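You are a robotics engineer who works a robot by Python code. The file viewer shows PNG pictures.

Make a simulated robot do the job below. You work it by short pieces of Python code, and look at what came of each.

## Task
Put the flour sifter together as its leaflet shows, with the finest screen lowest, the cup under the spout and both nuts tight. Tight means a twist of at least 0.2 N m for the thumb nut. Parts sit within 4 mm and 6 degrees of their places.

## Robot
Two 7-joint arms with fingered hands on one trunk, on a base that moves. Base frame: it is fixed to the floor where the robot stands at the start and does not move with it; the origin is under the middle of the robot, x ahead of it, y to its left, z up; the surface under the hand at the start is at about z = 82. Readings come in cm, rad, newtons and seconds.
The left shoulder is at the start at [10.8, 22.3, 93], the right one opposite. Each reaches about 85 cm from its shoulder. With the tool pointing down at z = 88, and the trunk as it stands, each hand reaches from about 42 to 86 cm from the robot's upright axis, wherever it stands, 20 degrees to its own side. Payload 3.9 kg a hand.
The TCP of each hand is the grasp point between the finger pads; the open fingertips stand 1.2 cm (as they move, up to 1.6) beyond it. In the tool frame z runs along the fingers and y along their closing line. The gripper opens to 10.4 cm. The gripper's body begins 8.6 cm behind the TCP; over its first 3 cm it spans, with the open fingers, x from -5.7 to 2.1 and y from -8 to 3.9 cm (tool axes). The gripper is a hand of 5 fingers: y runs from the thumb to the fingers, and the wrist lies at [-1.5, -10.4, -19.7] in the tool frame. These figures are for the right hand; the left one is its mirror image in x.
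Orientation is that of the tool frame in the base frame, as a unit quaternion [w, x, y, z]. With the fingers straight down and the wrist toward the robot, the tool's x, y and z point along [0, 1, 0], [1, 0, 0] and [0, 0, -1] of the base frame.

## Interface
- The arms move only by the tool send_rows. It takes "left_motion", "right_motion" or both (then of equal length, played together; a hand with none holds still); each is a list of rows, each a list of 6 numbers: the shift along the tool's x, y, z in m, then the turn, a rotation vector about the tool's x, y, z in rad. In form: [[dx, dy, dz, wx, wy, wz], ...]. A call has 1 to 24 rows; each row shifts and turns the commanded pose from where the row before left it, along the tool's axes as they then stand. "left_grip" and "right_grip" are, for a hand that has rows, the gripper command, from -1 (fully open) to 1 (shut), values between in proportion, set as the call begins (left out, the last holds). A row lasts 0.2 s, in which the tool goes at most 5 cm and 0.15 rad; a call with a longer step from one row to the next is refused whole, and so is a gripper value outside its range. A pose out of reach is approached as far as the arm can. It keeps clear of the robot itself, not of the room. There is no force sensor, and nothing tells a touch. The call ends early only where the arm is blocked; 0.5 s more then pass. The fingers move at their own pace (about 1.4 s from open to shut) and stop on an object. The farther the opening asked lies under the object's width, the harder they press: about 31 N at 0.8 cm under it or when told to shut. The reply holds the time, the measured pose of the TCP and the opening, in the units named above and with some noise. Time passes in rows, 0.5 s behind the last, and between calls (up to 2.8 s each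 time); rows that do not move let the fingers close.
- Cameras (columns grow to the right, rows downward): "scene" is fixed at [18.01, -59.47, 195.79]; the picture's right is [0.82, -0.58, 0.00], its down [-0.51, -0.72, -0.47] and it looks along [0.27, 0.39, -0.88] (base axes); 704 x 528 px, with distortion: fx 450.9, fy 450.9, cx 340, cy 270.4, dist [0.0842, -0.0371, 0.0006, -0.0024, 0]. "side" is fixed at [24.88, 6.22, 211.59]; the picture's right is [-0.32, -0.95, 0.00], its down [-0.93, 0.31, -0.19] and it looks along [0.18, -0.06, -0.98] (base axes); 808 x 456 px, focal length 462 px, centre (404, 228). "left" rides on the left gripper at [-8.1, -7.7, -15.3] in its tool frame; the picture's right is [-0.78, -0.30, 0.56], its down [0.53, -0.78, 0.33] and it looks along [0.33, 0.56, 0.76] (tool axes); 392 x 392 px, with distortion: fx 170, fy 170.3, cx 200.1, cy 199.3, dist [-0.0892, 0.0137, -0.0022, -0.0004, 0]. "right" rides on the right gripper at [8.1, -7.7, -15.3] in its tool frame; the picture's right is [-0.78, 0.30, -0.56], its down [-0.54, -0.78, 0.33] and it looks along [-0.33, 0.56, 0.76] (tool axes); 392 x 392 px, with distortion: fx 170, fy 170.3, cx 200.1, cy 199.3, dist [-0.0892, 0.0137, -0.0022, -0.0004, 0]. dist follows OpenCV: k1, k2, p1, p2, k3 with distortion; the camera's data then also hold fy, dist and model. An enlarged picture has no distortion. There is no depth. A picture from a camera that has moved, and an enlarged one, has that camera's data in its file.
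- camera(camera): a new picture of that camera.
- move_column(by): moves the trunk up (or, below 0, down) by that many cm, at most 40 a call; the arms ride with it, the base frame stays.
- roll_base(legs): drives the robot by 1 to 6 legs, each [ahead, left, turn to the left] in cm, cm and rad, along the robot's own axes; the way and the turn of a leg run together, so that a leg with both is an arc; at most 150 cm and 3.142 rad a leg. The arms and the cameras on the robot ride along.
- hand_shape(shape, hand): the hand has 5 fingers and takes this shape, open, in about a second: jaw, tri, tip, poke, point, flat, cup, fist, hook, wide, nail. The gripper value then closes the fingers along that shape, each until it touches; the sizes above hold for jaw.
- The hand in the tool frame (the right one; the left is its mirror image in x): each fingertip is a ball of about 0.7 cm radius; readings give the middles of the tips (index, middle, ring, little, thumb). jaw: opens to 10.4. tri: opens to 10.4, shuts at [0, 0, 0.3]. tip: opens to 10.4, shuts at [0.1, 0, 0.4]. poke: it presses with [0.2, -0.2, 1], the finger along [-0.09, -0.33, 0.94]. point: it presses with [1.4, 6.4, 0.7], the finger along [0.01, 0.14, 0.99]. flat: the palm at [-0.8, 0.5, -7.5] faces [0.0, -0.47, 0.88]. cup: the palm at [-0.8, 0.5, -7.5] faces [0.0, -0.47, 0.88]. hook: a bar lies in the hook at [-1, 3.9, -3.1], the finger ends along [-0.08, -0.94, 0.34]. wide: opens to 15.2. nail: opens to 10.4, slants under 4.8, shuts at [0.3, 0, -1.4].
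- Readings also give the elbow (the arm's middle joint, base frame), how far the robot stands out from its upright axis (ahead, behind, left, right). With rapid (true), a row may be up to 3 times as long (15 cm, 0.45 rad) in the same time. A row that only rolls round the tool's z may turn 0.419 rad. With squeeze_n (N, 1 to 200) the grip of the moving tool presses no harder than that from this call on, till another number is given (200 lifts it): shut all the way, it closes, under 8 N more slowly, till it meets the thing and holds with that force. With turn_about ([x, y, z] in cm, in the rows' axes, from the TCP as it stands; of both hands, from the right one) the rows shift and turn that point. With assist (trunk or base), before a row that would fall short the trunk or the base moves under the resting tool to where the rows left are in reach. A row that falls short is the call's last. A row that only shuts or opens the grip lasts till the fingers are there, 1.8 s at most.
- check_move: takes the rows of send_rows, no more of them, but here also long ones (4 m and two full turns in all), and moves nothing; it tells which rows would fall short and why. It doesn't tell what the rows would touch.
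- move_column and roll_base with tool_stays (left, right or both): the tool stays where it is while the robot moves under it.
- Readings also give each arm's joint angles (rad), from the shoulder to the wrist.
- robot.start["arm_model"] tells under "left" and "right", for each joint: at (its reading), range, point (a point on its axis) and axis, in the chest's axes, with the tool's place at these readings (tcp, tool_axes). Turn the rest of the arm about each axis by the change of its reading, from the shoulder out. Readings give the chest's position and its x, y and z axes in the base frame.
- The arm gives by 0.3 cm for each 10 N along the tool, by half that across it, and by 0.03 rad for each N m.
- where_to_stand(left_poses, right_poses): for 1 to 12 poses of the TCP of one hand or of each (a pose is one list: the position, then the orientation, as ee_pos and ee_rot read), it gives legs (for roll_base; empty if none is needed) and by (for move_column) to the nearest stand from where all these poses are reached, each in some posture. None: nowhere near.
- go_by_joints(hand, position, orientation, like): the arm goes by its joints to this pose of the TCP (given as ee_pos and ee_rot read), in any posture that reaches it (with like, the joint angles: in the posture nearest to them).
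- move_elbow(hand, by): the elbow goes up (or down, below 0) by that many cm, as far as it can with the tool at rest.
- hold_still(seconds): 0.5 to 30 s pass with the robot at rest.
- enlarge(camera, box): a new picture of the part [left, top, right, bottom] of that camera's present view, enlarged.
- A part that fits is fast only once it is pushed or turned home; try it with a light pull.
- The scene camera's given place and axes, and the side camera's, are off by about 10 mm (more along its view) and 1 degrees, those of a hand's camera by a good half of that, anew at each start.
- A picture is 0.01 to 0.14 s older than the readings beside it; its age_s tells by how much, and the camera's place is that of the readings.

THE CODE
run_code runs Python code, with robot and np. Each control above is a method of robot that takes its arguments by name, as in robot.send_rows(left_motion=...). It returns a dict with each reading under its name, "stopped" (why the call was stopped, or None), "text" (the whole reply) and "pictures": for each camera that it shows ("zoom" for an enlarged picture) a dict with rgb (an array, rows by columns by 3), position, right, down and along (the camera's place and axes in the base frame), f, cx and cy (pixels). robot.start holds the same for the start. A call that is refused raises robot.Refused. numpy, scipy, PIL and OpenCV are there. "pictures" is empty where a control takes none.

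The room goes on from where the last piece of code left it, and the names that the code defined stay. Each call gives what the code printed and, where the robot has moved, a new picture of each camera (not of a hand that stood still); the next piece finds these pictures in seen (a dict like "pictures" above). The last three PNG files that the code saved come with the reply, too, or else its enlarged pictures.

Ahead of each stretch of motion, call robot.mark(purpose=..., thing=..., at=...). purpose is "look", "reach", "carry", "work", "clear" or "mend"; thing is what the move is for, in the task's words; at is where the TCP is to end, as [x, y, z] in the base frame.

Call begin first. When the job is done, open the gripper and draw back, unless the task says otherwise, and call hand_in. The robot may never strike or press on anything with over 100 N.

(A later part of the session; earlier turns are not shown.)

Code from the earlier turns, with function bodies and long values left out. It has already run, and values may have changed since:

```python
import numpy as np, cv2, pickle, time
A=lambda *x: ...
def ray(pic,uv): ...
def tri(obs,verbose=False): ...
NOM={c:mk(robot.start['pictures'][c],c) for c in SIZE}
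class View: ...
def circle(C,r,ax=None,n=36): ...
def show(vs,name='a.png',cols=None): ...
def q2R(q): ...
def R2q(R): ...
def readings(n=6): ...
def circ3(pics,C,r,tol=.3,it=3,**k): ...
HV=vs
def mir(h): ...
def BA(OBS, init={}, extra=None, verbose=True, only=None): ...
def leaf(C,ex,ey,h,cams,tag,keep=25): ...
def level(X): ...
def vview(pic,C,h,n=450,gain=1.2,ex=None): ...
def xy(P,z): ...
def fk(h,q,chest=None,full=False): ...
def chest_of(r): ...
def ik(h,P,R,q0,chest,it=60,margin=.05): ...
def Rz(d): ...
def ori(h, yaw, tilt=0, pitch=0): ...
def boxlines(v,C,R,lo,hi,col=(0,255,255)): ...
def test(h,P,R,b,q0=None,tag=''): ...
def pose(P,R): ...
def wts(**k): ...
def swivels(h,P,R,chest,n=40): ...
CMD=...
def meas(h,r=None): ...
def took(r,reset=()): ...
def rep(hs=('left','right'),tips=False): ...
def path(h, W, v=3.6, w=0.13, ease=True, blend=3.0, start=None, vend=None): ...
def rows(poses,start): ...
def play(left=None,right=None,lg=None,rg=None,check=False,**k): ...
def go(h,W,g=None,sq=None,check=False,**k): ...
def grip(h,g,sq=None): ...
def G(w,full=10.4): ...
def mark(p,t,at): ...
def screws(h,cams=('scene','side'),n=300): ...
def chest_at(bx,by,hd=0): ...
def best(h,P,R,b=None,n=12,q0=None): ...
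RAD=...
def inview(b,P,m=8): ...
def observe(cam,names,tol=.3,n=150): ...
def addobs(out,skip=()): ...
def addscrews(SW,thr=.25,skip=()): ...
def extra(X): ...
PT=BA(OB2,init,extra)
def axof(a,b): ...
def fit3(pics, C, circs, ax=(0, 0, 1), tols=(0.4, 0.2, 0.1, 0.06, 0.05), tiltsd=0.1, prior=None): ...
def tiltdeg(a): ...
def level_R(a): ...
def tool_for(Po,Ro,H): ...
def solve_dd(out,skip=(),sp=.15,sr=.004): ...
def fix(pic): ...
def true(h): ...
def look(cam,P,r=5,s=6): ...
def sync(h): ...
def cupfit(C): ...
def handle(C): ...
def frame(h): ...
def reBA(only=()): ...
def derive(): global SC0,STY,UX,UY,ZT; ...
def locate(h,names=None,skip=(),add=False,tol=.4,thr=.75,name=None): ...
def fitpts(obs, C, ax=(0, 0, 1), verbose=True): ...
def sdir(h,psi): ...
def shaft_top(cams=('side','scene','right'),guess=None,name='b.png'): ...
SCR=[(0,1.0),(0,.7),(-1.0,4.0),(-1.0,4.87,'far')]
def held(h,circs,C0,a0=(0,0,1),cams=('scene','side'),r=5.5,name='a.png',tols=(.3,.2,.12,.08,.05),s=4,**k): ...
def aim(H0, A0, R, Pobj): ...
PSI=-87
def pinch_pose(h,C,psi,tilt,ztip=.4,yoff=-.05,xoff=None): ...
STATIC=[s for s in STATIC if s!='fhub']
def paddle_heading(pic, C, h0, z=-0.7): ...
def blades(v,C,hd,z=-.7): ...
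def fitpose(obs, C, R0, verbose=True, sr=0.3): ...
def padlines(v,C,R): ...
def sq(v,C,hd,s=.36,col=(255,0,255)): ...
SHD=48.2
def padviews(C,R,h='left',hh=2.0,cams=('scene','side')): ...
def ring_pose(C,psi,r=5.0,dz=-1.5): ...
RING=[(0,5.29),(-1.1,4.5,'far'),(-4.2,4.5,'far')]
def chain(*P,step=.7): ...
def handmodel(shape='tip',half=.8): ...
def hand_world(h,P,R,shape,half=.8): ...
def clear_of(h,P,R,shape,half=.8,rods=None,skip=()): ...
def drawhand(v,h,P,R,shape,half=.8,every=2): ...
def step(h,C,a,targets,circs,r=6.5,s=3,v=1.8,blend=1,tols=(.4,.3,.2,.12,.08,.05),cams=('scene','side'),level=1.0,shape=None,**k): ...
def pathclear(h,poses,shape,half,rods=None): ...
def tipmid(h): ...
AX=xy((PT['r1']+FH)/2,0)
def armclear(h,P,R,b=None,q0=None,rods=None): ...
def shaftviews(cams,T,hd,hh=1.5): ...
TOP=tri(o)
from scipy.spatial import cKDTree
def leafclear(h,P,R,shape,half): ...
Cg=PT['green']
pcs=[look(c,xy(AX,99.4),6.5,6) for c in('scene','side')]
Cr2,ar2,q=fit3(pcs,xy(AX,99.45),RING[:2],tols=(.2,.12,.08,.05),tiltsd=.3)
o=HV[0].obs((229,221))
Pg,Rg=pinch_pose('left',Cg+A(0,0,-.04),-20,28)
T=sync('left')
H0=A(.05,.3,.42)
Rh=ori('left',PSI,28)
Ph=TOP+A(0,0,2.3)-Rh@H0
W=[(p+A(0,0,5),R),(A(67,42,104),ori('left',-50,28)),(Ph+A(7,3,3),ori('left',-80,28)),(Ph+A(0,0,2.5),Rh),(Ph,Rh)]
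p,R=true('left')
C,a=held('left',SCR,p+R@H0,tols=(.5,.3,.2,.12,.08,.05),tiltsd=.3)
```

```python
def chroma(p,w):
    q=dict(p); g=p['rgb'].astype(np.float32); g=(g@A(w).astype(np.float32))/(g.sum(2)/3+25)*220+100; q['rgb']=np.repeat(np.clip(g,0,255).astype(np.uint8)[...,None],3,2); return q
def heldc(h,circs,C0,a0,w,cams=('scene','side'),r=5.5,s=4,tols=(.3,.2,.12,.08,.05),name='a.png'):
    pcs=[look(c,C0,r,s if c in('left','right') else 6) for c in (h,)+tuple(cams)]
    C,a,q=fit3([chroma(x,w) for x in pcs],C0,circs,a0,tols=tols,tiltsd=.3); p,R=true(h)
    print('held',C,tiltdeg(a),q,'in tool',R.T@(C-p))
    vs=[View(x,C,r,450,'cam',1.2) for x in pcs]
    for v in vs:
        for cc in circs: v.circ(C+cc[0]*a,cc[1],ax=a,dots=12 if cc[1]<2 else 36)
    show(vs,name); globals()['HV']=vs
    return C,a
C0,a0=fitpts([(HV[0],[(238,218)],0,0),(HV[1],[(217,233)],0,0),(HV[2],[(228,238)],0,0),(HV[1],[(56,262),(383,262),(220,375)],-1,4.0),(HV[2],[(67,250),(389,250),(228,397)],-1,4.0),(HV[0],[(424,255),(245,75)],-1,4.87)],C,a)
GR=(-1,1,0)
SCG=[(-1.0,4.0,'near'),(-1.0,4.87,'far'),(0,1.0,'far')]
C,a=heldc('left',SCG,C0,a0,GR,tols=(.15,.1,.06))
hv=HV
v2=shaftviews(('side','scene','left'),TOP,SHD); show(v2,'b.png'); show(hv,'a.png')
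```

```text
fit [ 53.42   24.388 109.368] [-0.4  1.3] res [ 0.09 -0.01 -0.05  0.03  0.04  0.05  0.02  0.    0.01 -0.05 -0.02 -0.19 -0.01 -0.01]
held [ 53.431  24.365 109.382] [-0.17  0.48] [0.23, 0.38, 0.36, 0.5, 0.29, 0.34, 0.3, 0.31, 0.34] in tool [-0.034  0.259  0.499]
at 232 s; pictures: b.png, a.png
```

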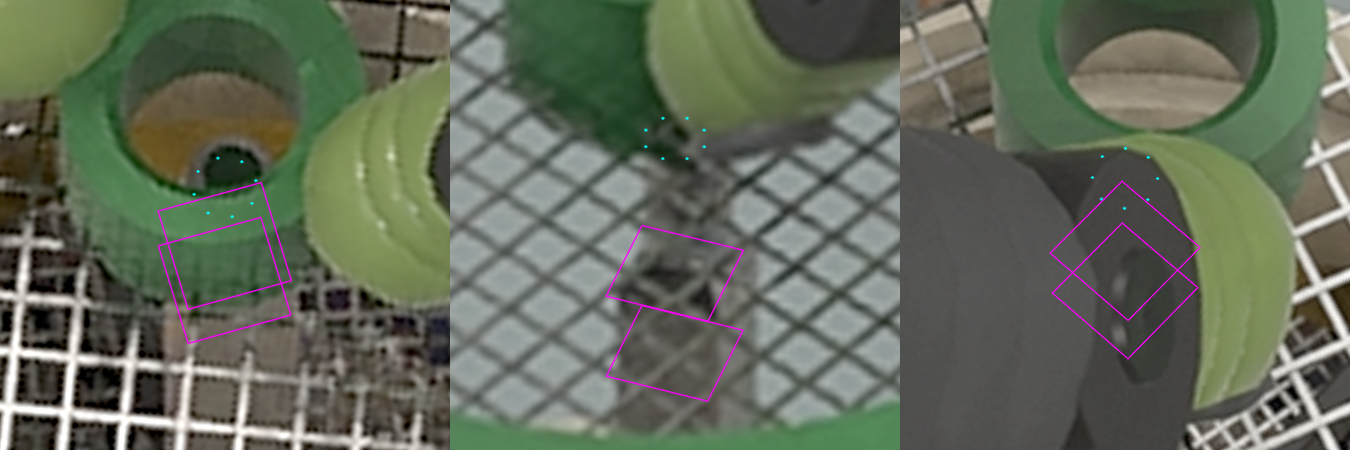

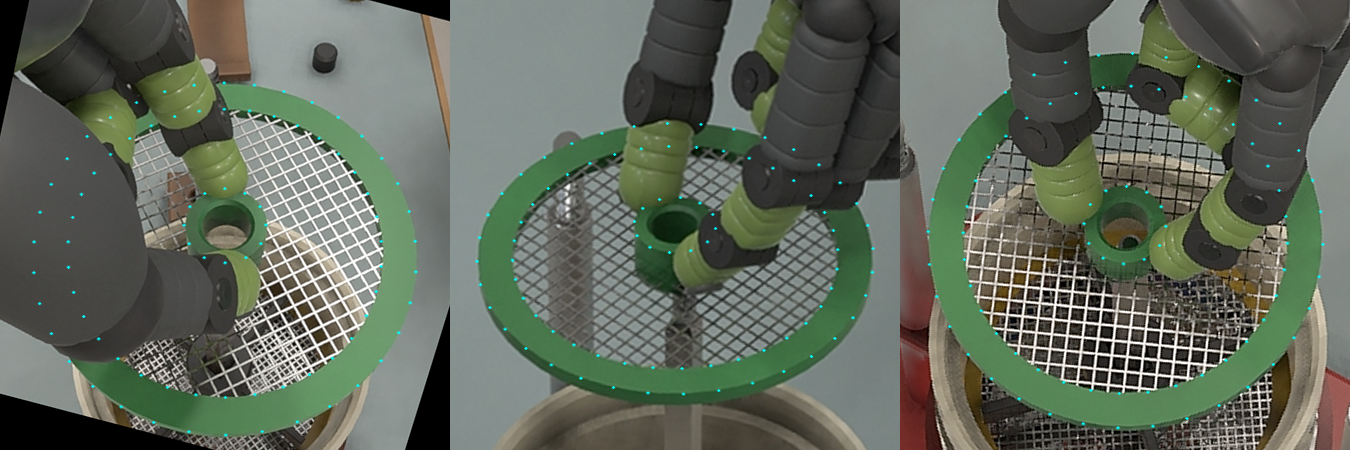

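```python
TOP=A(53.71,24.38,107.156)
p,R=true('left'); H0=R.T@(C-p); A0=R.T@a; T=sync('left')
W=[T(*aim(H0,A0,R,t)) for t in(xy(TOP,108.85),xy(TOP,104.5))]
ps=path('left',W,v=.7,blend=.2)
ps2=path('left',[T(*aim(H0,A0,R,A(53.6,24.37,101.2)))],v=1.1,start=ps[-1])
play(left=ps[:-1]+ps2); rep(['left'],True)
locate('left'); p,R=true('left')
C,a=heldc('left',SCG,p+R@H0,R@A0,GR,tols=(.2,.15,.1,.06))
```

```text
left [ 53.84  24.9  101.61] err [-0.06  0.07 -0.03] [ 4.2 -0.2  1. ] w 1.36 q [ 1.82  1.03 -1.63  2.07  2.39 -1.24 -0.41] elbow [ 47.  61. 117.]
  tips [[0.07, 1.78, 0.42], [0.73, -0.26, -5.5], [2.47, -0.64, -6.22], [3.76, -0.57, -6.66], [-0.12, -1.11, 0.32]]
t 235.0 base [25.98, 11.51, -0.002] chest [24.88, 11.49, 113.94]
left dd [ 0.04 -0.03  0.03] [-1.9  3.2 -0. ] tcp off [-0.01 -0.07  0.04] {'postL': 0.01, 'postR': 0.01, 'washL': 0.0, 'washR': 0.0}
held [ 53.646  24.418 101.222] [-0.18 -0.96] [0.21, 0.19, 0.3, 0.18, 0.27, 0.31, 0.3, 0.3, 0.22] in tool [0.025 0.41  0.471]
at 235 s; pictures: scene, left, side, a.png
```

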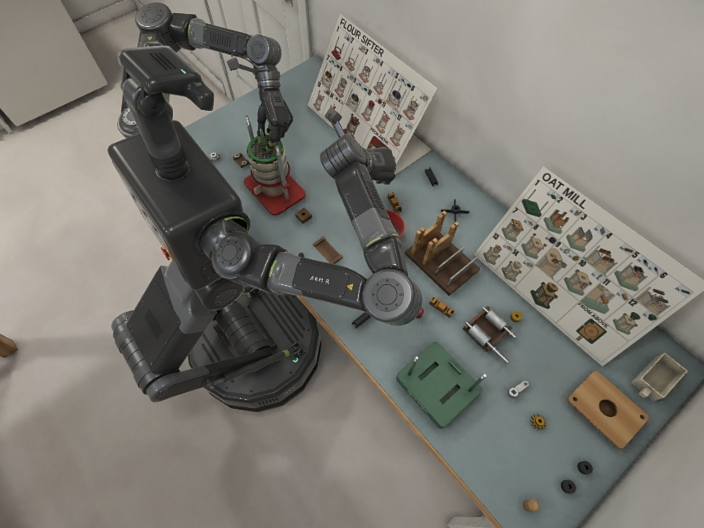

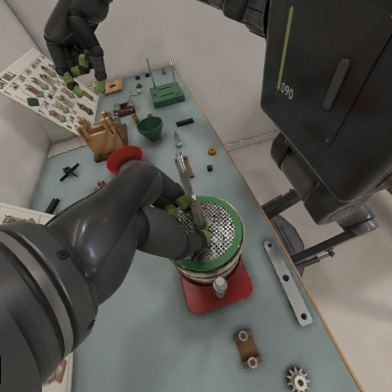

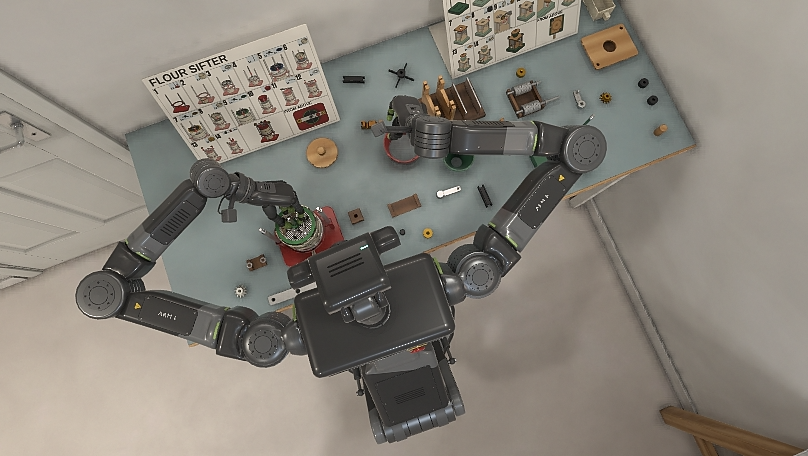

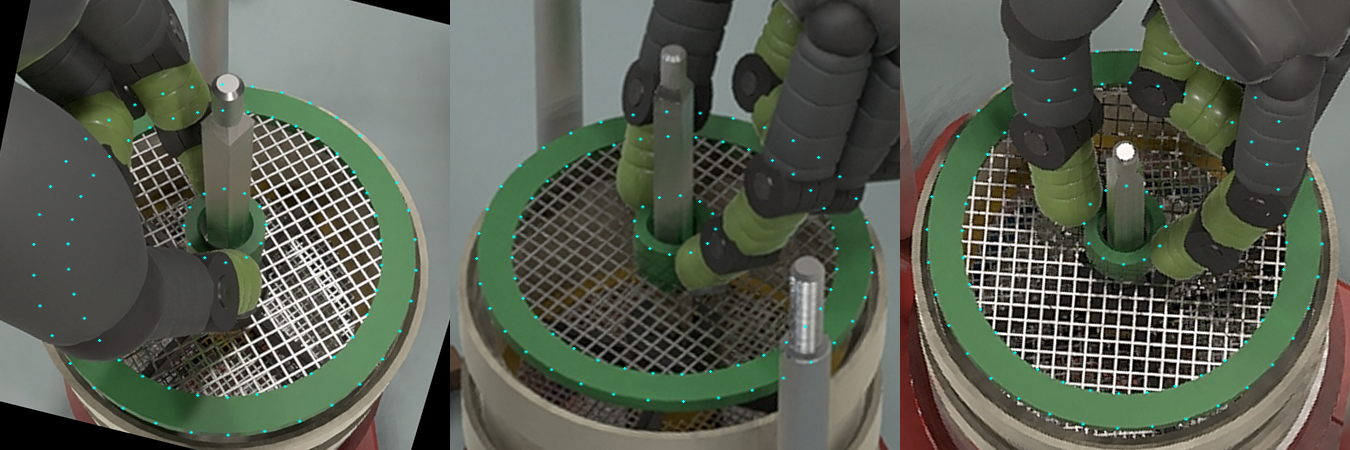

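```python
p,R=true('left'); H0=R.T@(C-p); A0=R.T@a; T=sync('left')
W=[T(*aim(H0,A0,R,t)) for t in(A(53.56,24.36,100.9),A(53.56,24.36,99.68))]
go('left',W,v=.55,blend=.15); rep(['left'],True)
locate('left'); p,R=true('left')
C,a=heldc('left',SCG,p+R@H0,R@A0,GR,tols=(.2,.15,.1,.06))
```

```text
left [ 53.79  24.83 100.05] err [ 0.03 -0.02 -0.01] [0.7 2.3 2. ] w 1.36 q [ 1.77  1.04 -1.63  2.08  2.38 -1.21 -0.44] elbow [ 47.  61. 116.]
  tips [[0.07, 1.78, 0.42], [0.73, -0.26, -5.5], [2.47, -0.64, -6.22], [3.76, -0.57, -6.66], [-0.12, -1.11, 0.32]]
t 236.2 base [25.97, 11.51, -0.002] chest [24.87, 11.51, 113.95]
left dd [0.04 0.01 0.09] [-1.7  4.4  0.5] tcp off [-0.03 -0.02  0.11] {'postL': 0.01, 'postR': 0.0, 'washL': 0.0, 'washR': 0.0}
held [53.535 24.327 99.683] [0.06 0.05] [0.24, 0.31, 0.29, 0.27, 0.29, 0.27, 0.32, 0.32, 0.21] in tool [0.011 0.468 0.538]
at 236 s; pictures: scene, left, side, a.png
```

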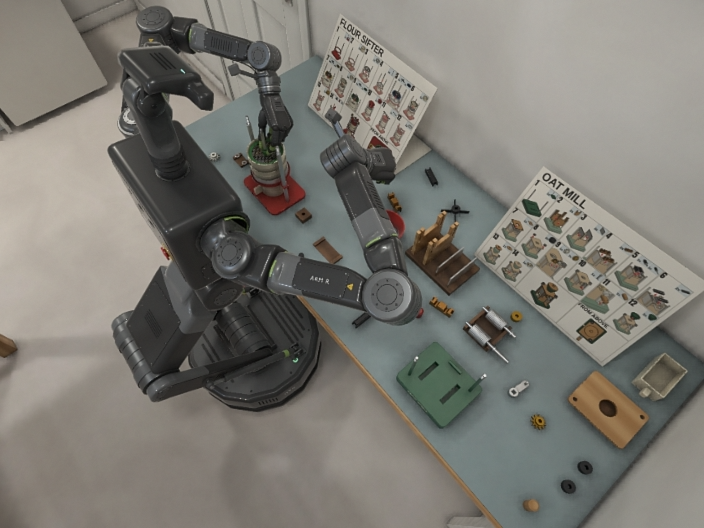

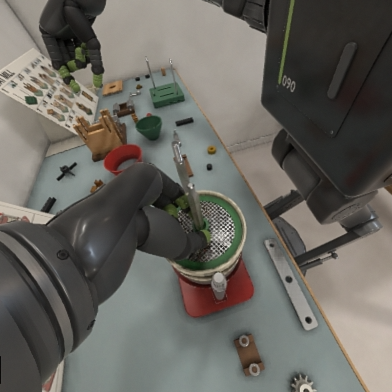

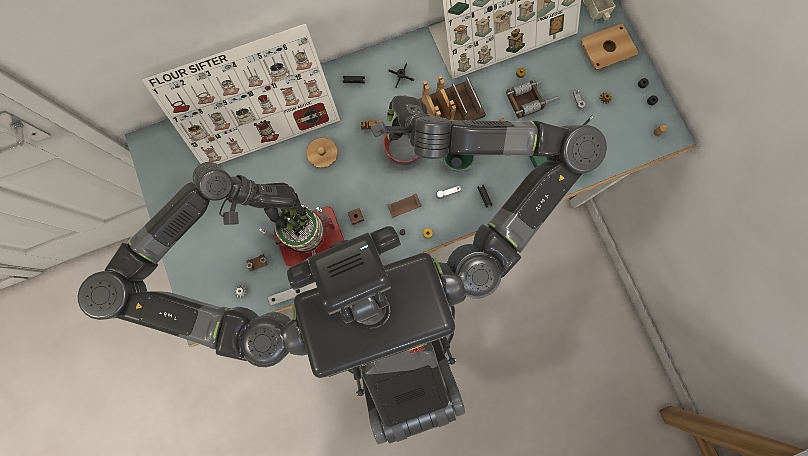

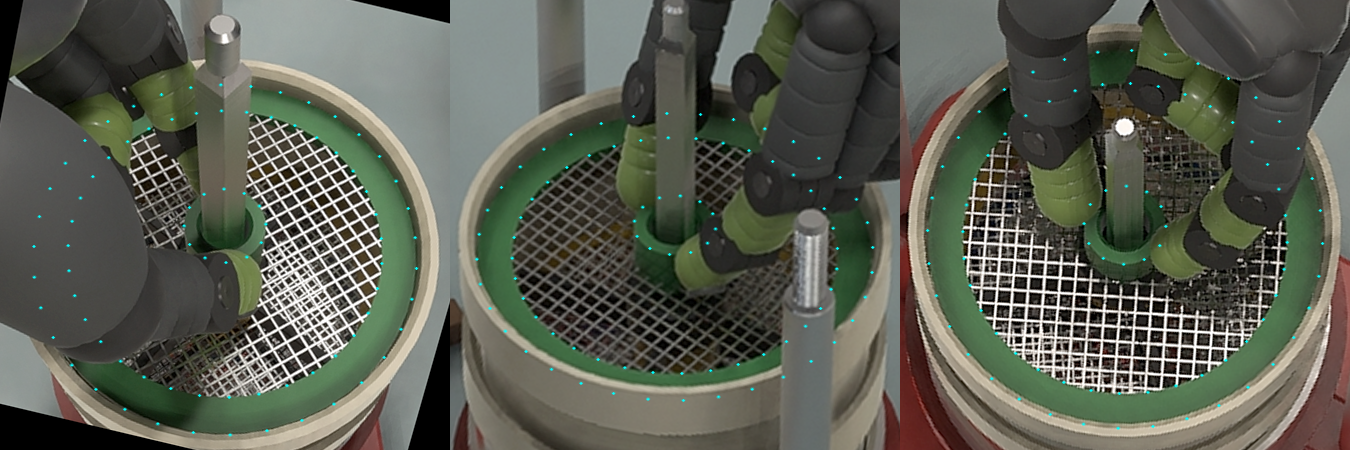

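```python
Cc=PT['padC']; print(Cc)
pS,pC=look('side',A(84,-20,86),18,3),look('scene',A(84,-20,86),18,3)
vs=[View(p,A(84,-20,84),18,660,'top',1.2).grid(4) for p in(pS,pC)]
show(vs,'a.png')
v3=[padlines(View(look(c,Cc,5),Cc,5,450,'top',1.5),Cc,Rz(45)) for c in('side','scene')]
show(v3,'b.png')
```

```text
[ 92.712 -15.702  83.948]
at 236 s; pictures: a.png, b.png
```

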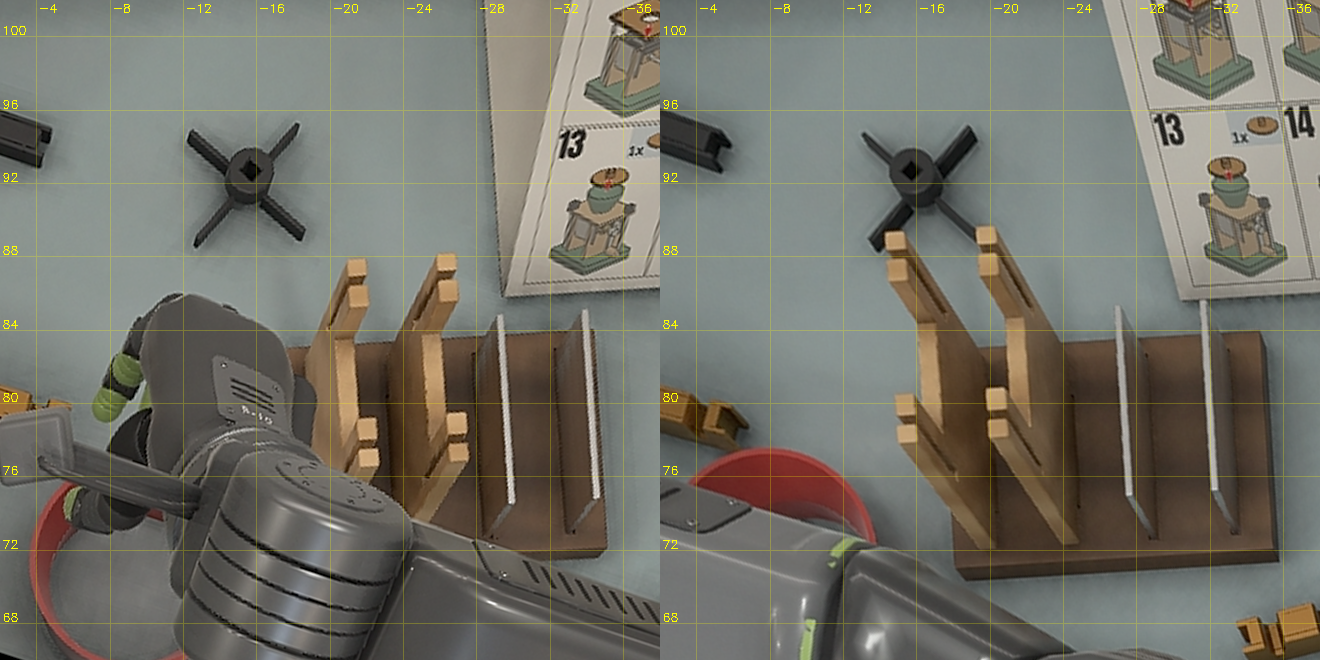

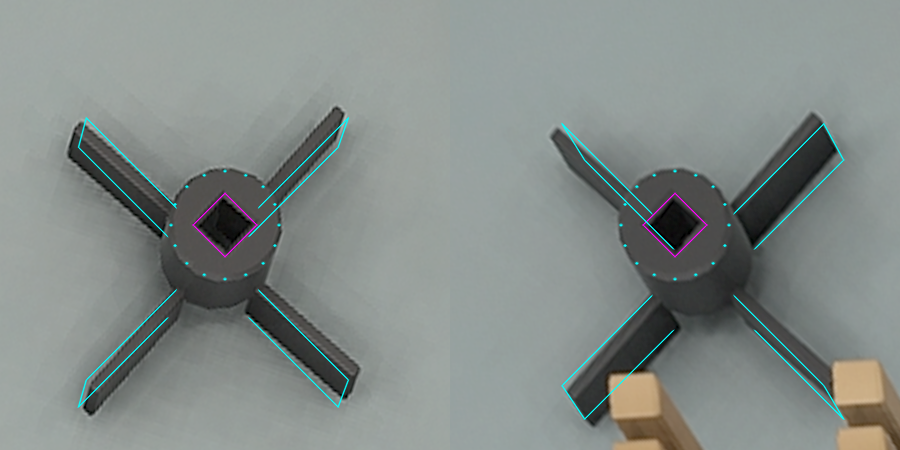

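```python
prs=[((357,267),(236,239)),((358,293),(238,269)),((367,425),(245,403)),((368,456),(247,433)),((447,262),(326,235)),((449,288),(329,263)),((456,420),(337,397)),((458,450),(338,427)),((500,315),(458,305)),((512,502),(470,495)),((585,310),(543,300)),((597,497),(555,490))]
RK=A([tri([vs[0].obs(a_),vs[1].obs(b_)]) for a_,b_ in prs]); print(np.round(RK,1))
pts=[]
for i,j in((0,3),(4,7),(8,9),(10,11)):
    for u in np.linspace(-.08,1.08,25):
        t=RK[i]+(RK[j]-RK[i])*u
        for z in np.linspace(82,t[2],20):
            for dy in(-.5,.5): pts.append(A(t[0],t[1]+dy,z))
LO=[tri([(NOM['scene'],A(a_)),(NOM['side'],A(b_))]) for a_,b_ in(((476,257),(453,78)),)]; print(LO)
o0=A(87.5,-29.3,82); gO=A([o0+A(15.6,0,26)*u+A(0,-42,0)*v for u in np.linspace(0,1,50) for v in np.linspace(0,1,60)])
KR=cKDTree(np.vstack([pts,gO]))
def envclear(h,P,R,shape,half,K=None,b=None):
    K=K or KR
    X,r,N=hand_world(h,P,R,shape,half)
    q,ep,el,wr,_=armclear(h,P,R,b); S=wr+(el-wr)*np.linspace(0,1,15)[:,None]
    X=np.vstack([X,S]); r=np.r_[r,np.full(15,5.5)]; N=np.r_[N,['forearm']*15]
    d=K.query(X)[0]-r; j=d.argmin(); return round(float(d[j]),1),str(N[j]),q,ep
for yw,tl in((3,28),(3,20),(3,15),(-87,28),(-87,20),(-42,20)):
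    P,R=pinch_pose('right',Cc+A(0,0,-.55),yw,tl); print(yw,tl,envclear('right',P,R,'tip',2.6))
for tl in(28,20,15):
  for yw in(3,20,35,48):
    print(tl,yw,[clear_of('right',*pinch_pose('right',xy(AX,z-.55),yw,tl),'tip',2.4) for z in(100.98,)])
```

```text
[[ 82.3 -19.2  94.5]
 [ 80.9 -19.3  94.4]
 [ 74.2 -19.7  94.6]
 [ 72.7 -19.7  94.5]
 [ 82.4 -23.7  94.6]
 [ 81.1 -23.8  94.5]
 [ 74.6 -24.2  94.5]
 [ 73.  -24.2  94.5]
 [ 83.  -28.2  88. ]
 [ 73.  -28.8  87.9]
 [ 83.2 -32.7  88. ]
 [ 73.3 -33.3  88. ]]
[array([ 87.494, -30.616,  81.128])]
3 28 (0.2, 'wrist', array([ 1.18,  0.7 , -1.09,  0.97, -1.57,  0.81, -2.98]), np.float64(0.39))
3 20 (0.8, 'wrist', array([ 1.47,  0.72, -1.67,  1.  , -1.35,  0.62, -2.92]), np.float64(0.0))
3 15 (1.4, 'wrist', array([ 1.5 ,  0.71, -1.72,  1.05, -1.49,  0.63, -2.8 ]), np.float64(0.02))
-87 28 (0.4, 'palm', array([ 1.48,  0.47, -1.74,  1.18, -2.4 ,  1.46, -0.57]), np.float64(0.02))
-87 20 (1.3, 'palm', array([ 1.51,  0.4 , -1.75,  1.03, -2.27,  1.49, -0.74]), np.float64(0.0))
-42 20 (-0.4, 'wrist', array([ 1.51,  0.7 , -1.75,  1.31, -2.31,  0.95, -1.34]), np.float64(0.01))
28 3 [{'shaft': (1.1, 'index'), 'postL': (6.1, 'index'), 'postR': (-1.2, 'palm')}]
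28 20 [{'shaft': (1.1, 'index'), 'postL': (5.4, 'index'), 'postR': (-0.2, 'palm')}]
28 35 [{'shaft': (1.1, 'index'), 'postL': (4.8, 'index'), 'postR': (0.2, 'thumb')}]
28 48 [{'shaft': (1.2, 'index'), 'postL': (4.2, 'index'), 'postR': (-0.4, 'thumb')}]
20 3 [{'shaft': (0.9, 'middle'), 'postL': (6.1, 'index'), 'postR': (-0.4, 'palm')}]
20 20 [{'shaft': (0.8, 'middle'), 'postL': (5.4, 'index'), 'postR': (0.3, 'palm')}]
20 35 [{'shaft': (0.8, 'middle'), 'postL': (4.8, 'index'), 'postR': (1.2, 'palm')}]
20 48 [{'shaft': (0.8, 'middle'), 'postL': (4.2, 'index'), 'postR': (0.6, 'thumb')}]
15 3 [{'shaft': (0.5, 'middle'), 'postL': (6.1, 'index'), 'postR': (0.2, 'little')}]
15 20 [{'shaft': (0.5, 'middle'), 'postL': (5.4, 'index'), 'postR': (0.7, 'little')}]
15 35 [{'shaft': (0.5, 'middle'), 'postL': (4.8, 'index'), 'postR': (1.6, 'palm')}]
15 48 [{'shaft': (0.5, 'middle'), 'postL': (4.1, 'index'), 'postR': (1.2, 'thumb')}]
at 236 s; pictures: none, as the robot has not moved
```

```python
def pp(h,C,psi,tilt,pitch=0,ztip=.4,yoff=-.05):
    R=ori(h,psi,tilt,pitch); return A(C)-R@A(-.12 if h=='left' else .05,yoff,ztip),R
for tl in(15,20,24):
  for pt_ in(0,-8,-14,8):
    P,R=pp('right',Cc+A(0,0,-.55),3,tl,pt_); e=envclear('right',P,R,'tip',2.6)
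    print(tl,pt_,e[:3],round(e[3],2))
    print('     ',[(yw,[x[0] for x in clear_of('right',*pp('right',xy(AX,100.98-.55),yw,tl,pt_),'tip',2.2).values()]) for yw in(3,25,35,48)])
```

```text
15 0 (1.4, 'wrist', array([ 1.5 ,  0.71, -1.72,  1.05, -1.49,  0.63, -2.8 ])) 0.02
      [(3, [0.5, 6.0, 0.2]), (25, [0.5, 5.2, 1.0]), (35, [0.5, 4.8, 1.6]), (48, [0.5, 4.1, 1.2])]
15 -8 (3.4, 'wrist', array([ 1.49,  0.61, -1.64,  0.84, -1.37,  0.83, -2.98])) 0.01
      [(3, [0.7, 6.0, 0.3]), (25, [0.6, 5.1, 1.8]), (35, [0.6, 4.7, 2.1]), (48, [0.6, 3.9, 1.7])]
15 -14 (4.3, 'forearm', array([ 1.41,  0.55, -1.38,  0.76, -1.57,  1.03, -2.98])) 0.83
      [(3, [0.8, 5.9, 0.6]), (25, [0.8, 5.1, 2.5]), (35, [0.8, 4.6, 2.4]), (48, [0.8, 3.7, 2.2])]
15 8 (-0.5, 'wrist', array([ 1.53,  0.78, -1.83,  1.2 , -1.72,  0.43, -2.51])) 0.02
      [(3, [0.6, 6.0, -0.6]), (25, [0.5, 5.3, 0.3]), (35, [0.5, 4.9, 0.8]), (48, [0.5, 4.3, 0.9])]
20 0 (0.8, 'wrist', array([ 1.47,  0.72, -1.67,  1.  , -1.35,  0.62, -2.92])) 0.0
      [(3, [0.9, 6.0, -0.4]), (25, [0.8, 5.2, 0.6]), (35, [0.8, 4.8, 1.2]), (48, [0.8, 4.3, 0.6])]
20 -8 (3.0, 'wrist', array([ 1.33,  0.62, -1.27,  0.85, -1.57,  0.94, -2.98])) 0.49
      [(3, [0.9, 5.9, -0.0]), (25, [0.9, 5.1, 1.4]), (35, [0.9, 4.7, 1.4]), (48, [0.9, 4.1, 1.2])]
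20 -14 (4.0, 'forearm', array([ 1.32,  0.57, -1.16,  0.78, -1.66,  1.08, -2.98])) 1.2
      [(3, [0.9, 5.8, 0.3]), (25, [0.9, 5.0, 1.9]), (35, [0.9, 4.6, 1.8]), (48, [0.9, 3.9, 1.8])]
20 8 (-1.3, 'wrist', array([ 1.51,  0.79, -1.81,  1.16, -1.51,  0.39, -2.68])) 0.0
      [(3, [0.9, 6.0, -0.8]), (25, [0.8, 5.3, -0.0]), (35, [0.8, 4.9, 0.4]), (48, [0.8, 4.4, 0.3])]
24 0 (0.5, 'wrist', array([ 1.34,  0.72, -1.43,  0.97, -1.4 ,  0.7 , -2.98])) 0.02
      [(3, [0.9, 6.0, -0.8]), (25, [0.9, 5.2, 0.3]), (35, [0.9, 4.8, 0.7]), (48, [1.0, 4.3, 0.1])]
24 -8 (2.6, 'wrist', array([ 1.29,  0.64, -1.19,  0.87, -1.57,  0.95, -2.98])) 0.95
      [(3, [0.9, 5.9, -0.4]), (25, [0.9, 5.1, 1.1]), (35, [0.9, 4.7, 0.9]), (48, [0.9, 4.1, 0.8])]
24 -14 (3.2, 'forearm', array([ 1.26,  0.59, -1.05,  0.79, -1.68,  1.1 , -2.98])) 1.67
      [(3, [0.9, 5.8, -0.0]), (25, [0.9, 5.0, 1.3]), (35, [0.9, 4.6, 1.3]), (48, [0.9, 4.0, 1.4])]
24 8 (-1.7, 'wrist', array([ 1.47,  0.8 , -1.76,  1.13, -1.35,  0.39, -2.83])) 0.01
      [(3, [0.9, 5.9, -1.1]), (25, [0.9, 5.3, -0.4]), (35, [0.9, 4.9, 0.2]), (48, [0.9, 4.5, -0.2])]
at 236 s; pictures: none, as the robot has not moved
```

```python
p,R=meas('left'); CMD['left']=(p,R); CMD['right']=meas('right')
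Pg,Rg=pp('right',Cc+A(0,0,-.55),-6,15,-8)
WL=[(p+A(.8,0,2.5),R),(p+A(8,1,3.7),R),(A(66,35,104.5),R)]
WR=[(A(86,-12,103),ori('right',-9,16,-5)),(Pg+A(0,0,12),Rg),(Pg+A(0,0,3),Rg)]
pl,pr=path('left',WL,v=2.4,blend=1.5),path('right',WR)
print(play(left=pl,right=pr,check=True),len(pl),len(pr))
for w in pr[3::2]+[(Pg,Rg)]: print(np.round(w[0],1),envclear('right',*w,'tip',2.6))
for w in pl[:6]: print(np.round(w[0],1),clear_of('left',*w,'tip',2.6))
```

```text
every row is in reach
left fingertips at the last pose, as now bent (base frame): [[65.9, 33.1, 104.2], [69.3, 35.4, 109.0], [71.1, 35.8, 108.8], [72.4, 35.9, 108.6], [65.8, 36.0, 104.3]]
right fingertips at the last pose, as now bent (base frame): [[95.0, -15.7, 86.1], [92.8, -17.8, 91.2], [92.5, -19.5, 91.6], [92.3, -20.7, 91.9], [90.5, -15.4, 86.8]] 11 14
[ 76.9  -8.5 105.4] (13.7, 'index', array([ 1.91,  1.  , -1.57,  1.94, -1.81,  1.24, -1.83]), np.float64(0.0))
[ 83.1 -10.9 103.8] (11.1, 'index', array([ 1.86,  0.91, -1.59,  1.65, -1.74,  1.16, -2.08]), np.float64(0.0))
[ 88.3 -13.3 100.6] (7.9, 'thumb', array([ 1.79,  0.81, -1.61,  1.36, -1.66,  1.09, -2.34]), np.float64(0.0))
[ 92.4 -15.6  95.8] (6.5, 'thumb', array([ 1.69,  0.69, -1.61,  1.05, -1.55,  1.02, -2.61]), np.float64(0.0))
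[ 92.8 -15.9  89.4] (5.3, 'thumb', array([ 1.6 ,  0.67, -1.65,  1.  , -1.54,  0.9 , -2.64]), np.float64(0.01))
[ 92.8 -15.9  86.8] (4.4, 'wrist', array([ 1.56,  0.66, -1.67,  0.98, -1.54,  0.85, -2.65]), np.float64(0.01))
[ 92.8 -15.9  83.8] (2.8, 'wrist', array([ 1.51,  0.64, -1.68,  0.95, -1.52,  0.79, -2.67]), np.float64(0.02))
[ 54.   24.8 100.8] {'shaft': (1.0, 'index'), 'postL': (1.6, 'thumb'), 'postR': (2.3, 'index')}
[ 54.7  24.9 102.3] {'shaft': (1.1, 'index'), 'postL': (1.9, 'thumb'), 'postR': (2.6, 'index')}
[ 56.7  25.1 102.9] {'shaft': (2.3, 'index'), 'postL': (3.1, 'thumb'), 'postR': (4.1, 'index')}
[ 58.9  25.4 103.3] {'shaft': (4.2, 'index'), 'postL': (4.7, 'thumb'), 'postR': (5.8, 'index')}
[ 61.1  25.8 103.6] {'shaft': (6.3, 'index'), 'postL': (6.6, 'thumb'), 'postR': (7.8, 'index')}
[ 62.5  27.3 103.9] {'shaft': (7.5, 'index'), 'postL': (7.5, 'thumb'), 'postR': (9.8, 'index')}
at 236 s; pictures: scene, side
```

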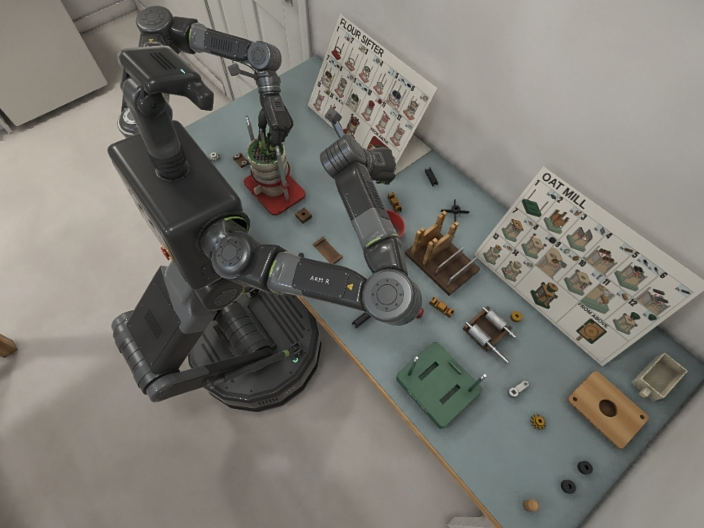

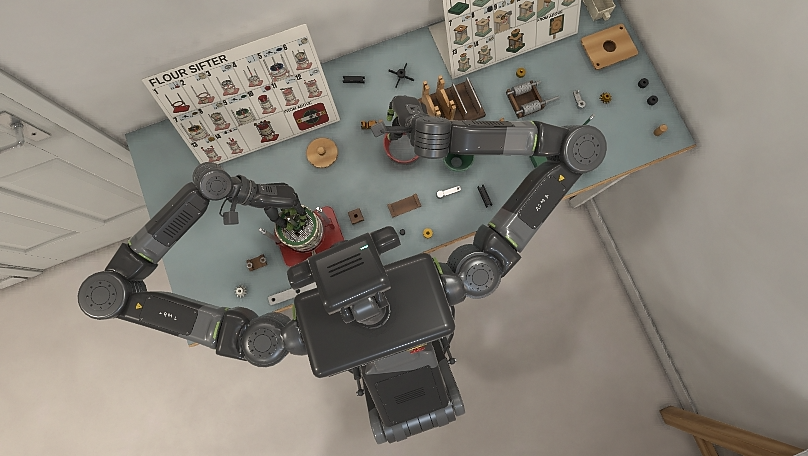

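```python
mark('clear','green (coarse) screen',WL[-1][0])
grip('left',G(3.8))
mark('reach','third paddle',Pg)
play(left=pl,right=pr,rg=G(3.8)); rep(tips=True)
locate('right',['padC','hopper']); locate('left')
print(true('right')[0]-Pg)
vs=[padlines(View(look(c,Cc,4.5,4),Cc,4.5,450,'top',1.5),Cc,Rz(48)) for c in('right','side')]
v2=shaftviews(('side','scene','left'),TOP,SHD); show(vs,'b.png')
```

```text
left [ 66.16  34.97 104.46] err [ 0.16 -0.03 -0.04] [-3.9 -0.1  1. ] w 3.73 q [ 1.77  0.95 -1.57  1.46  2.44 -1.65 -0.74] elbow [ 49.  59. 117.]
  tips [[-0.05, 2.59, 0.36], [0.83, -0.34, -4.68], [2.45, -0.79, -5.51], [3.55, -0.85, -6.24], [-0.05, -2.7, 0.34]]
right [ 92.81 -15.62  86.81] err [0.01 0.24 0.05] [ 1.3 -0.2  0.4] w 3.59 q [ 1.52  0.67 -1.61  0.99 -1.58  0.86 -2.64] elbow [ 55. -30. 111.]
  tips [[-0.04, 2.57, 0.4], [-0.95, -0.4, -4.73], [-2.55, -0.69, -5.58], [-3.55, -0.83, -6.22], [0.03, -2.76, 0.24]]
t 241.9 base [25.98, 11.51, -0.002] chest [24.81, 11.42, 114.62]
right dd [-0.08  0.02 -0.02] [ 0.3  1.2 -0.2] tcp off [-0.1   0.02 -0.03] {'padC': 0.01}
left dd [ 0.1  -0.03 -0.12] [-2.3  1.8  0.1] tcp off [ 0.07 -0.07 -0.1 ] {'postL': 0.01, 'barL': 0.01, 'washL': 0.0, 'washR': 0.01}
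[-0.092  0.262  3.021]
at 242 s; pictures: scene, right, left, side, a.png, b.png
```

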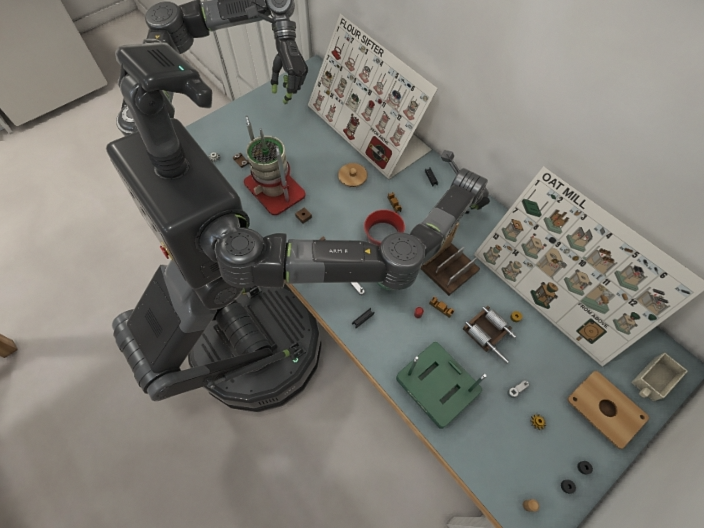

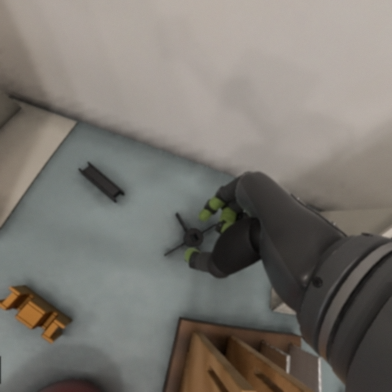

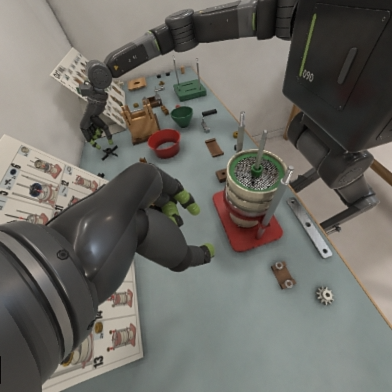

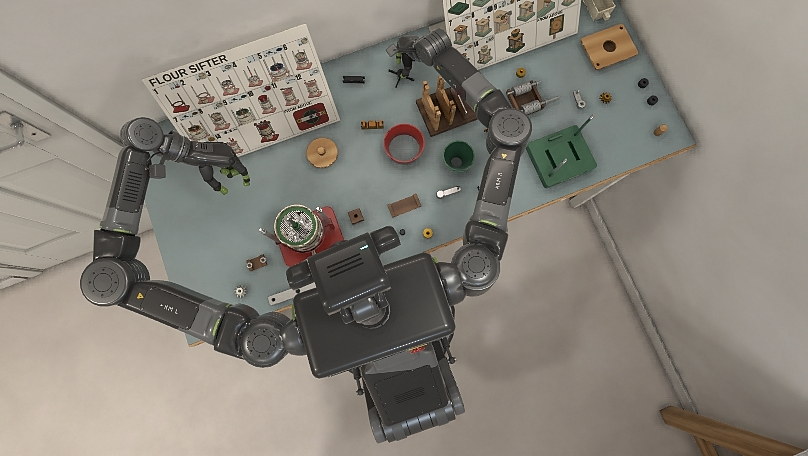

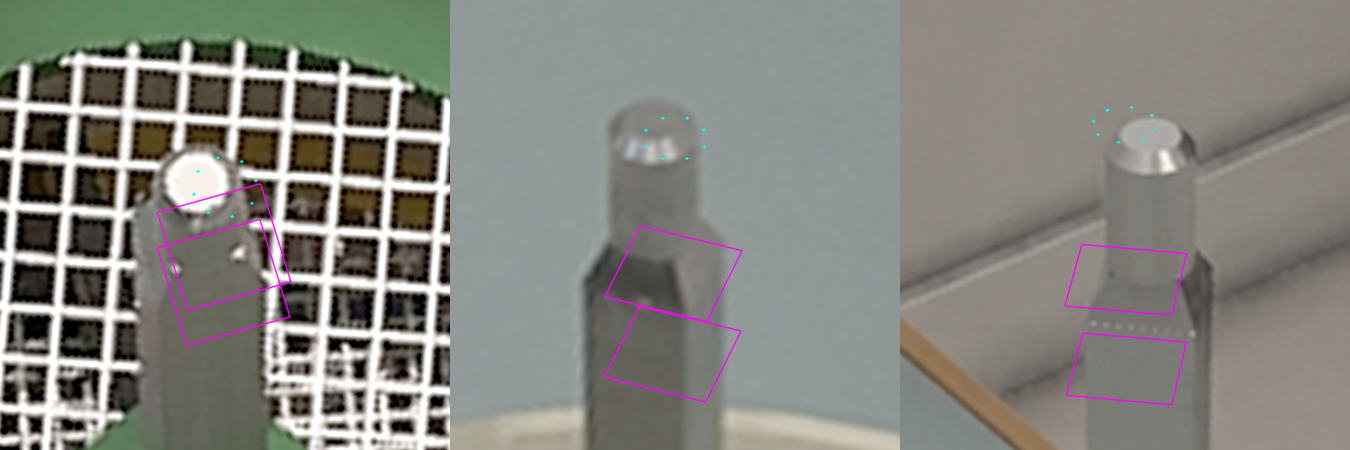

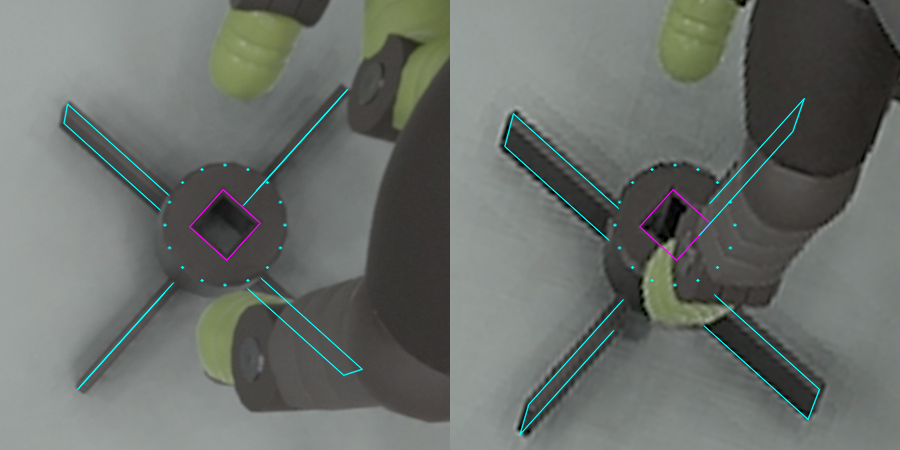

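```python
o=[v2[0].obs((197,181)),v2[1].obs((204,122)),v2[2].obs((249.5,134))]
TOP=tri(o); print(TOP,[round(float(np.linalg.norm(np.cross(TOP-ray(*x)[0],ray(*x)[1]))),3) for x in o])
v2=shaftviews(('side','scene','left'),TOP,SHD)
T=sync('right')
go('right',[T(Pg,Rg)],v=1.1)
grip('right',1,8); rep(['right'],True)
STATIC.remove('padC')
vs=[padlines(View(look(c,Cc,4.5,4),Cc,4.5,450,'top',1.5),Cc,Rz(48)) for c in('right','side')]
show(vs,'b.png')
```

```text
[ 53.642  24.565 107.165] [0.008, 0.006, 0.003]
right [ 92.94 -16.03  83.89] err [ 0.04 -0.15  0.1 ] [1.6 1.  0.3] w 2.48 q [ 1.46  0.65 -1.6   0.94 -1.58  0.81 -2.68] elbow [ 55. -29. 110.]
  tips [[0.12, 1.59, 0.27], [-0.89, -0.28, -5.22], [-2.45, -0.73, -6.15], [-3.6, -0.81, -6.74], [0.0, -1.97, 0.28]]
t 244.9 base [25.97, 11.51, -0.002] chest [24.81, 11.42, 114.62]
at 245 s; pictures: scene, right, side, a.png, b.png
```

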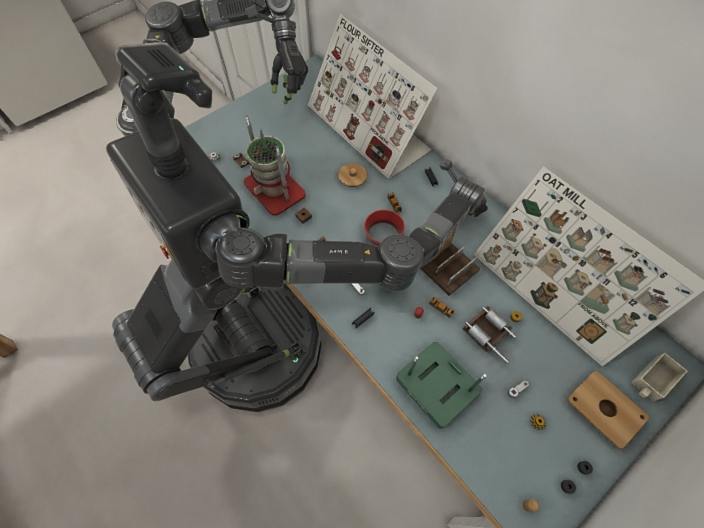

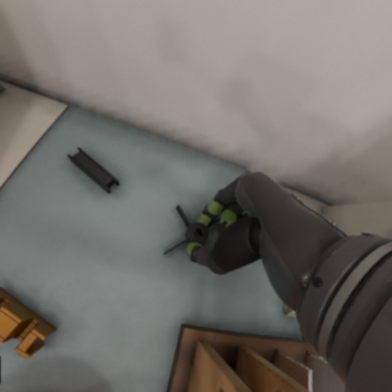

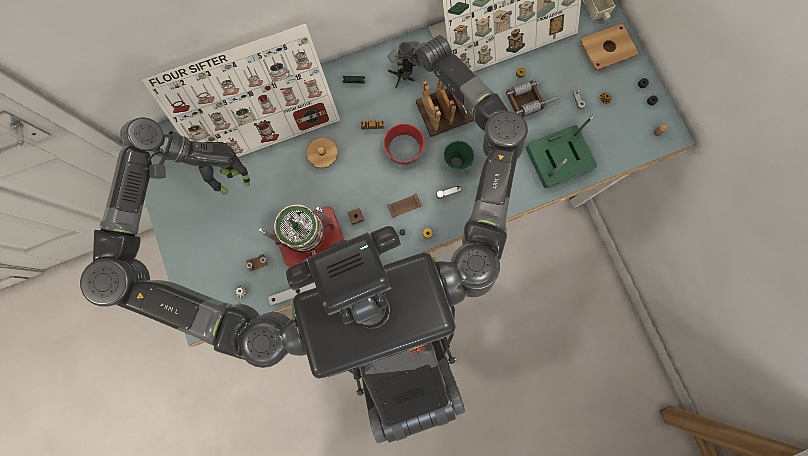

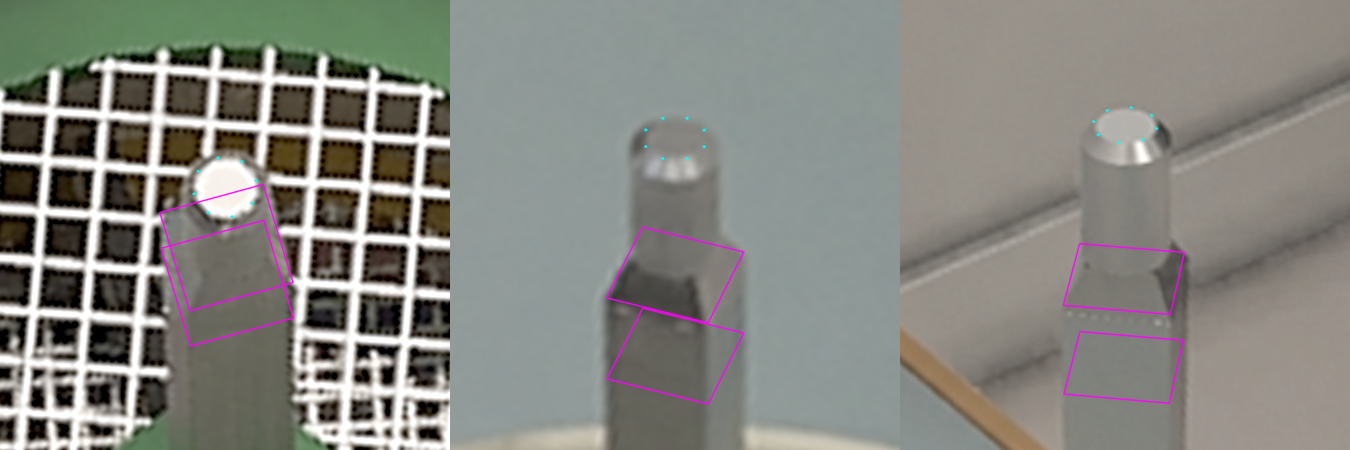

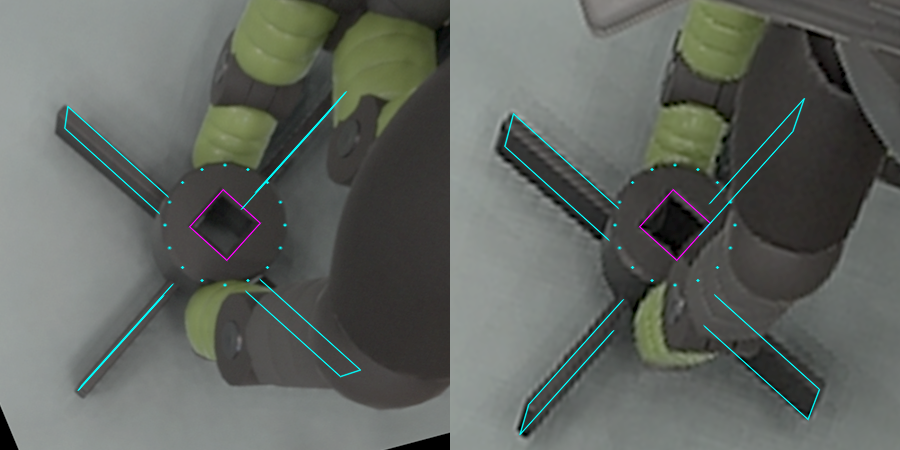

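```python
p,R=meas('right'); CMD['right']=(p,R)
HOLD=(R.T@(Cc+A(.08,-.03,0)-p),R.T@Rz(49))
Ph,Rh=tool_for(TOP+A(0,0,1.9),Rz(47.5),HOLD)
mark('carry','third paddle',Ph+A(0,0,-8))
W=[(p+A(0,0,6),R),(p+A(-1,4,17),R),(A(66,13,112),Rh),(Ph+A(2,-1,2.8),Rh),(Ph+A(0,0,2.4),Rh),(Ph,Rh)]
print(go('right',W,check=True,blend=2.2))
for w in path('right',W,blend=2.2)[:10]: print(np.round(w[0],1),envclear('right',*w,'tip',1.8)[:2],KR.query(circle(w[0]+A(0,0,-2),4.3))[0].min().round(1))
Pe,Re=tool_for(xy(AX,100.98),Rz(92.8),HOLD); print(armclear('right',Ph,Rh),armclear('right',Pe,Re))
XL=hand_world('left',*meas('left'),'tip',2.6)[0]
print(min(np.linalg.norm(hand_world('right',*w,'tip')[0][:,None]-XL,axis=2).min() for w in path('right',W,blend=2.2)+[(Pe,Re)]))
```

```text
every row is in reach
right fingertips at the last pose, as now bent (base frame): [[55.3, 24.5, 108.3], [53.8, 22.2, 113.6], [53.3, 20.5, 114.0], [53.2, 19.2, 114.3], [51.7, 24.7, 108.7]]
[ 92.9 -16.   85.1] (3.6, 'wrist') 6.0
[ 92.9 -16.   87.8] (5.2, 'wrist') 6.0
[ 92.8 -15.5  91.3] (5.9, 'palm') 6.0
[ 92.5 -14.3  94.6] (7.2, 'thumb') 6.2
[ 92.2 -13.1  98. ] (8.9, 'thumb') 6.6
[ 91.5 -11.7 100.9] (10.8, 'thumb') 8.0
[ 89.1  -9.3 102.1] (12.0, 'thumb') 8.8
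[ 86.7  -6.9 103.1] (13.4, 'little') 10.4
[ 84.2  -4.6 104.2] (14.7, 'little') 12.5
[ 81.7  -2.2 105.3] (16.7, 'little') 15.0
(array([ 2.05,  0.  , -1.36,  2.02, -1.66,  1.67, -0.9 ]), np.float64(0.0), array([ 58.,  -9., 128.]), array([ 45.,  18., 129.]), {'shaft': 24.0, 'postL': 27.2, 'postR': 23.6}) (array([ 1.83,  0.18, -1.51,  2.09, -1.79,  1.18, -1.73]), np.float64(0.0), array([ 60., -15., 121.]), array([ 52.,  14., 121.]), {'shaft': 17.2, 'postL': 22.5, 'postR': 14.9})
10.744137178851247
at 245 s; pictures: scene, side
```

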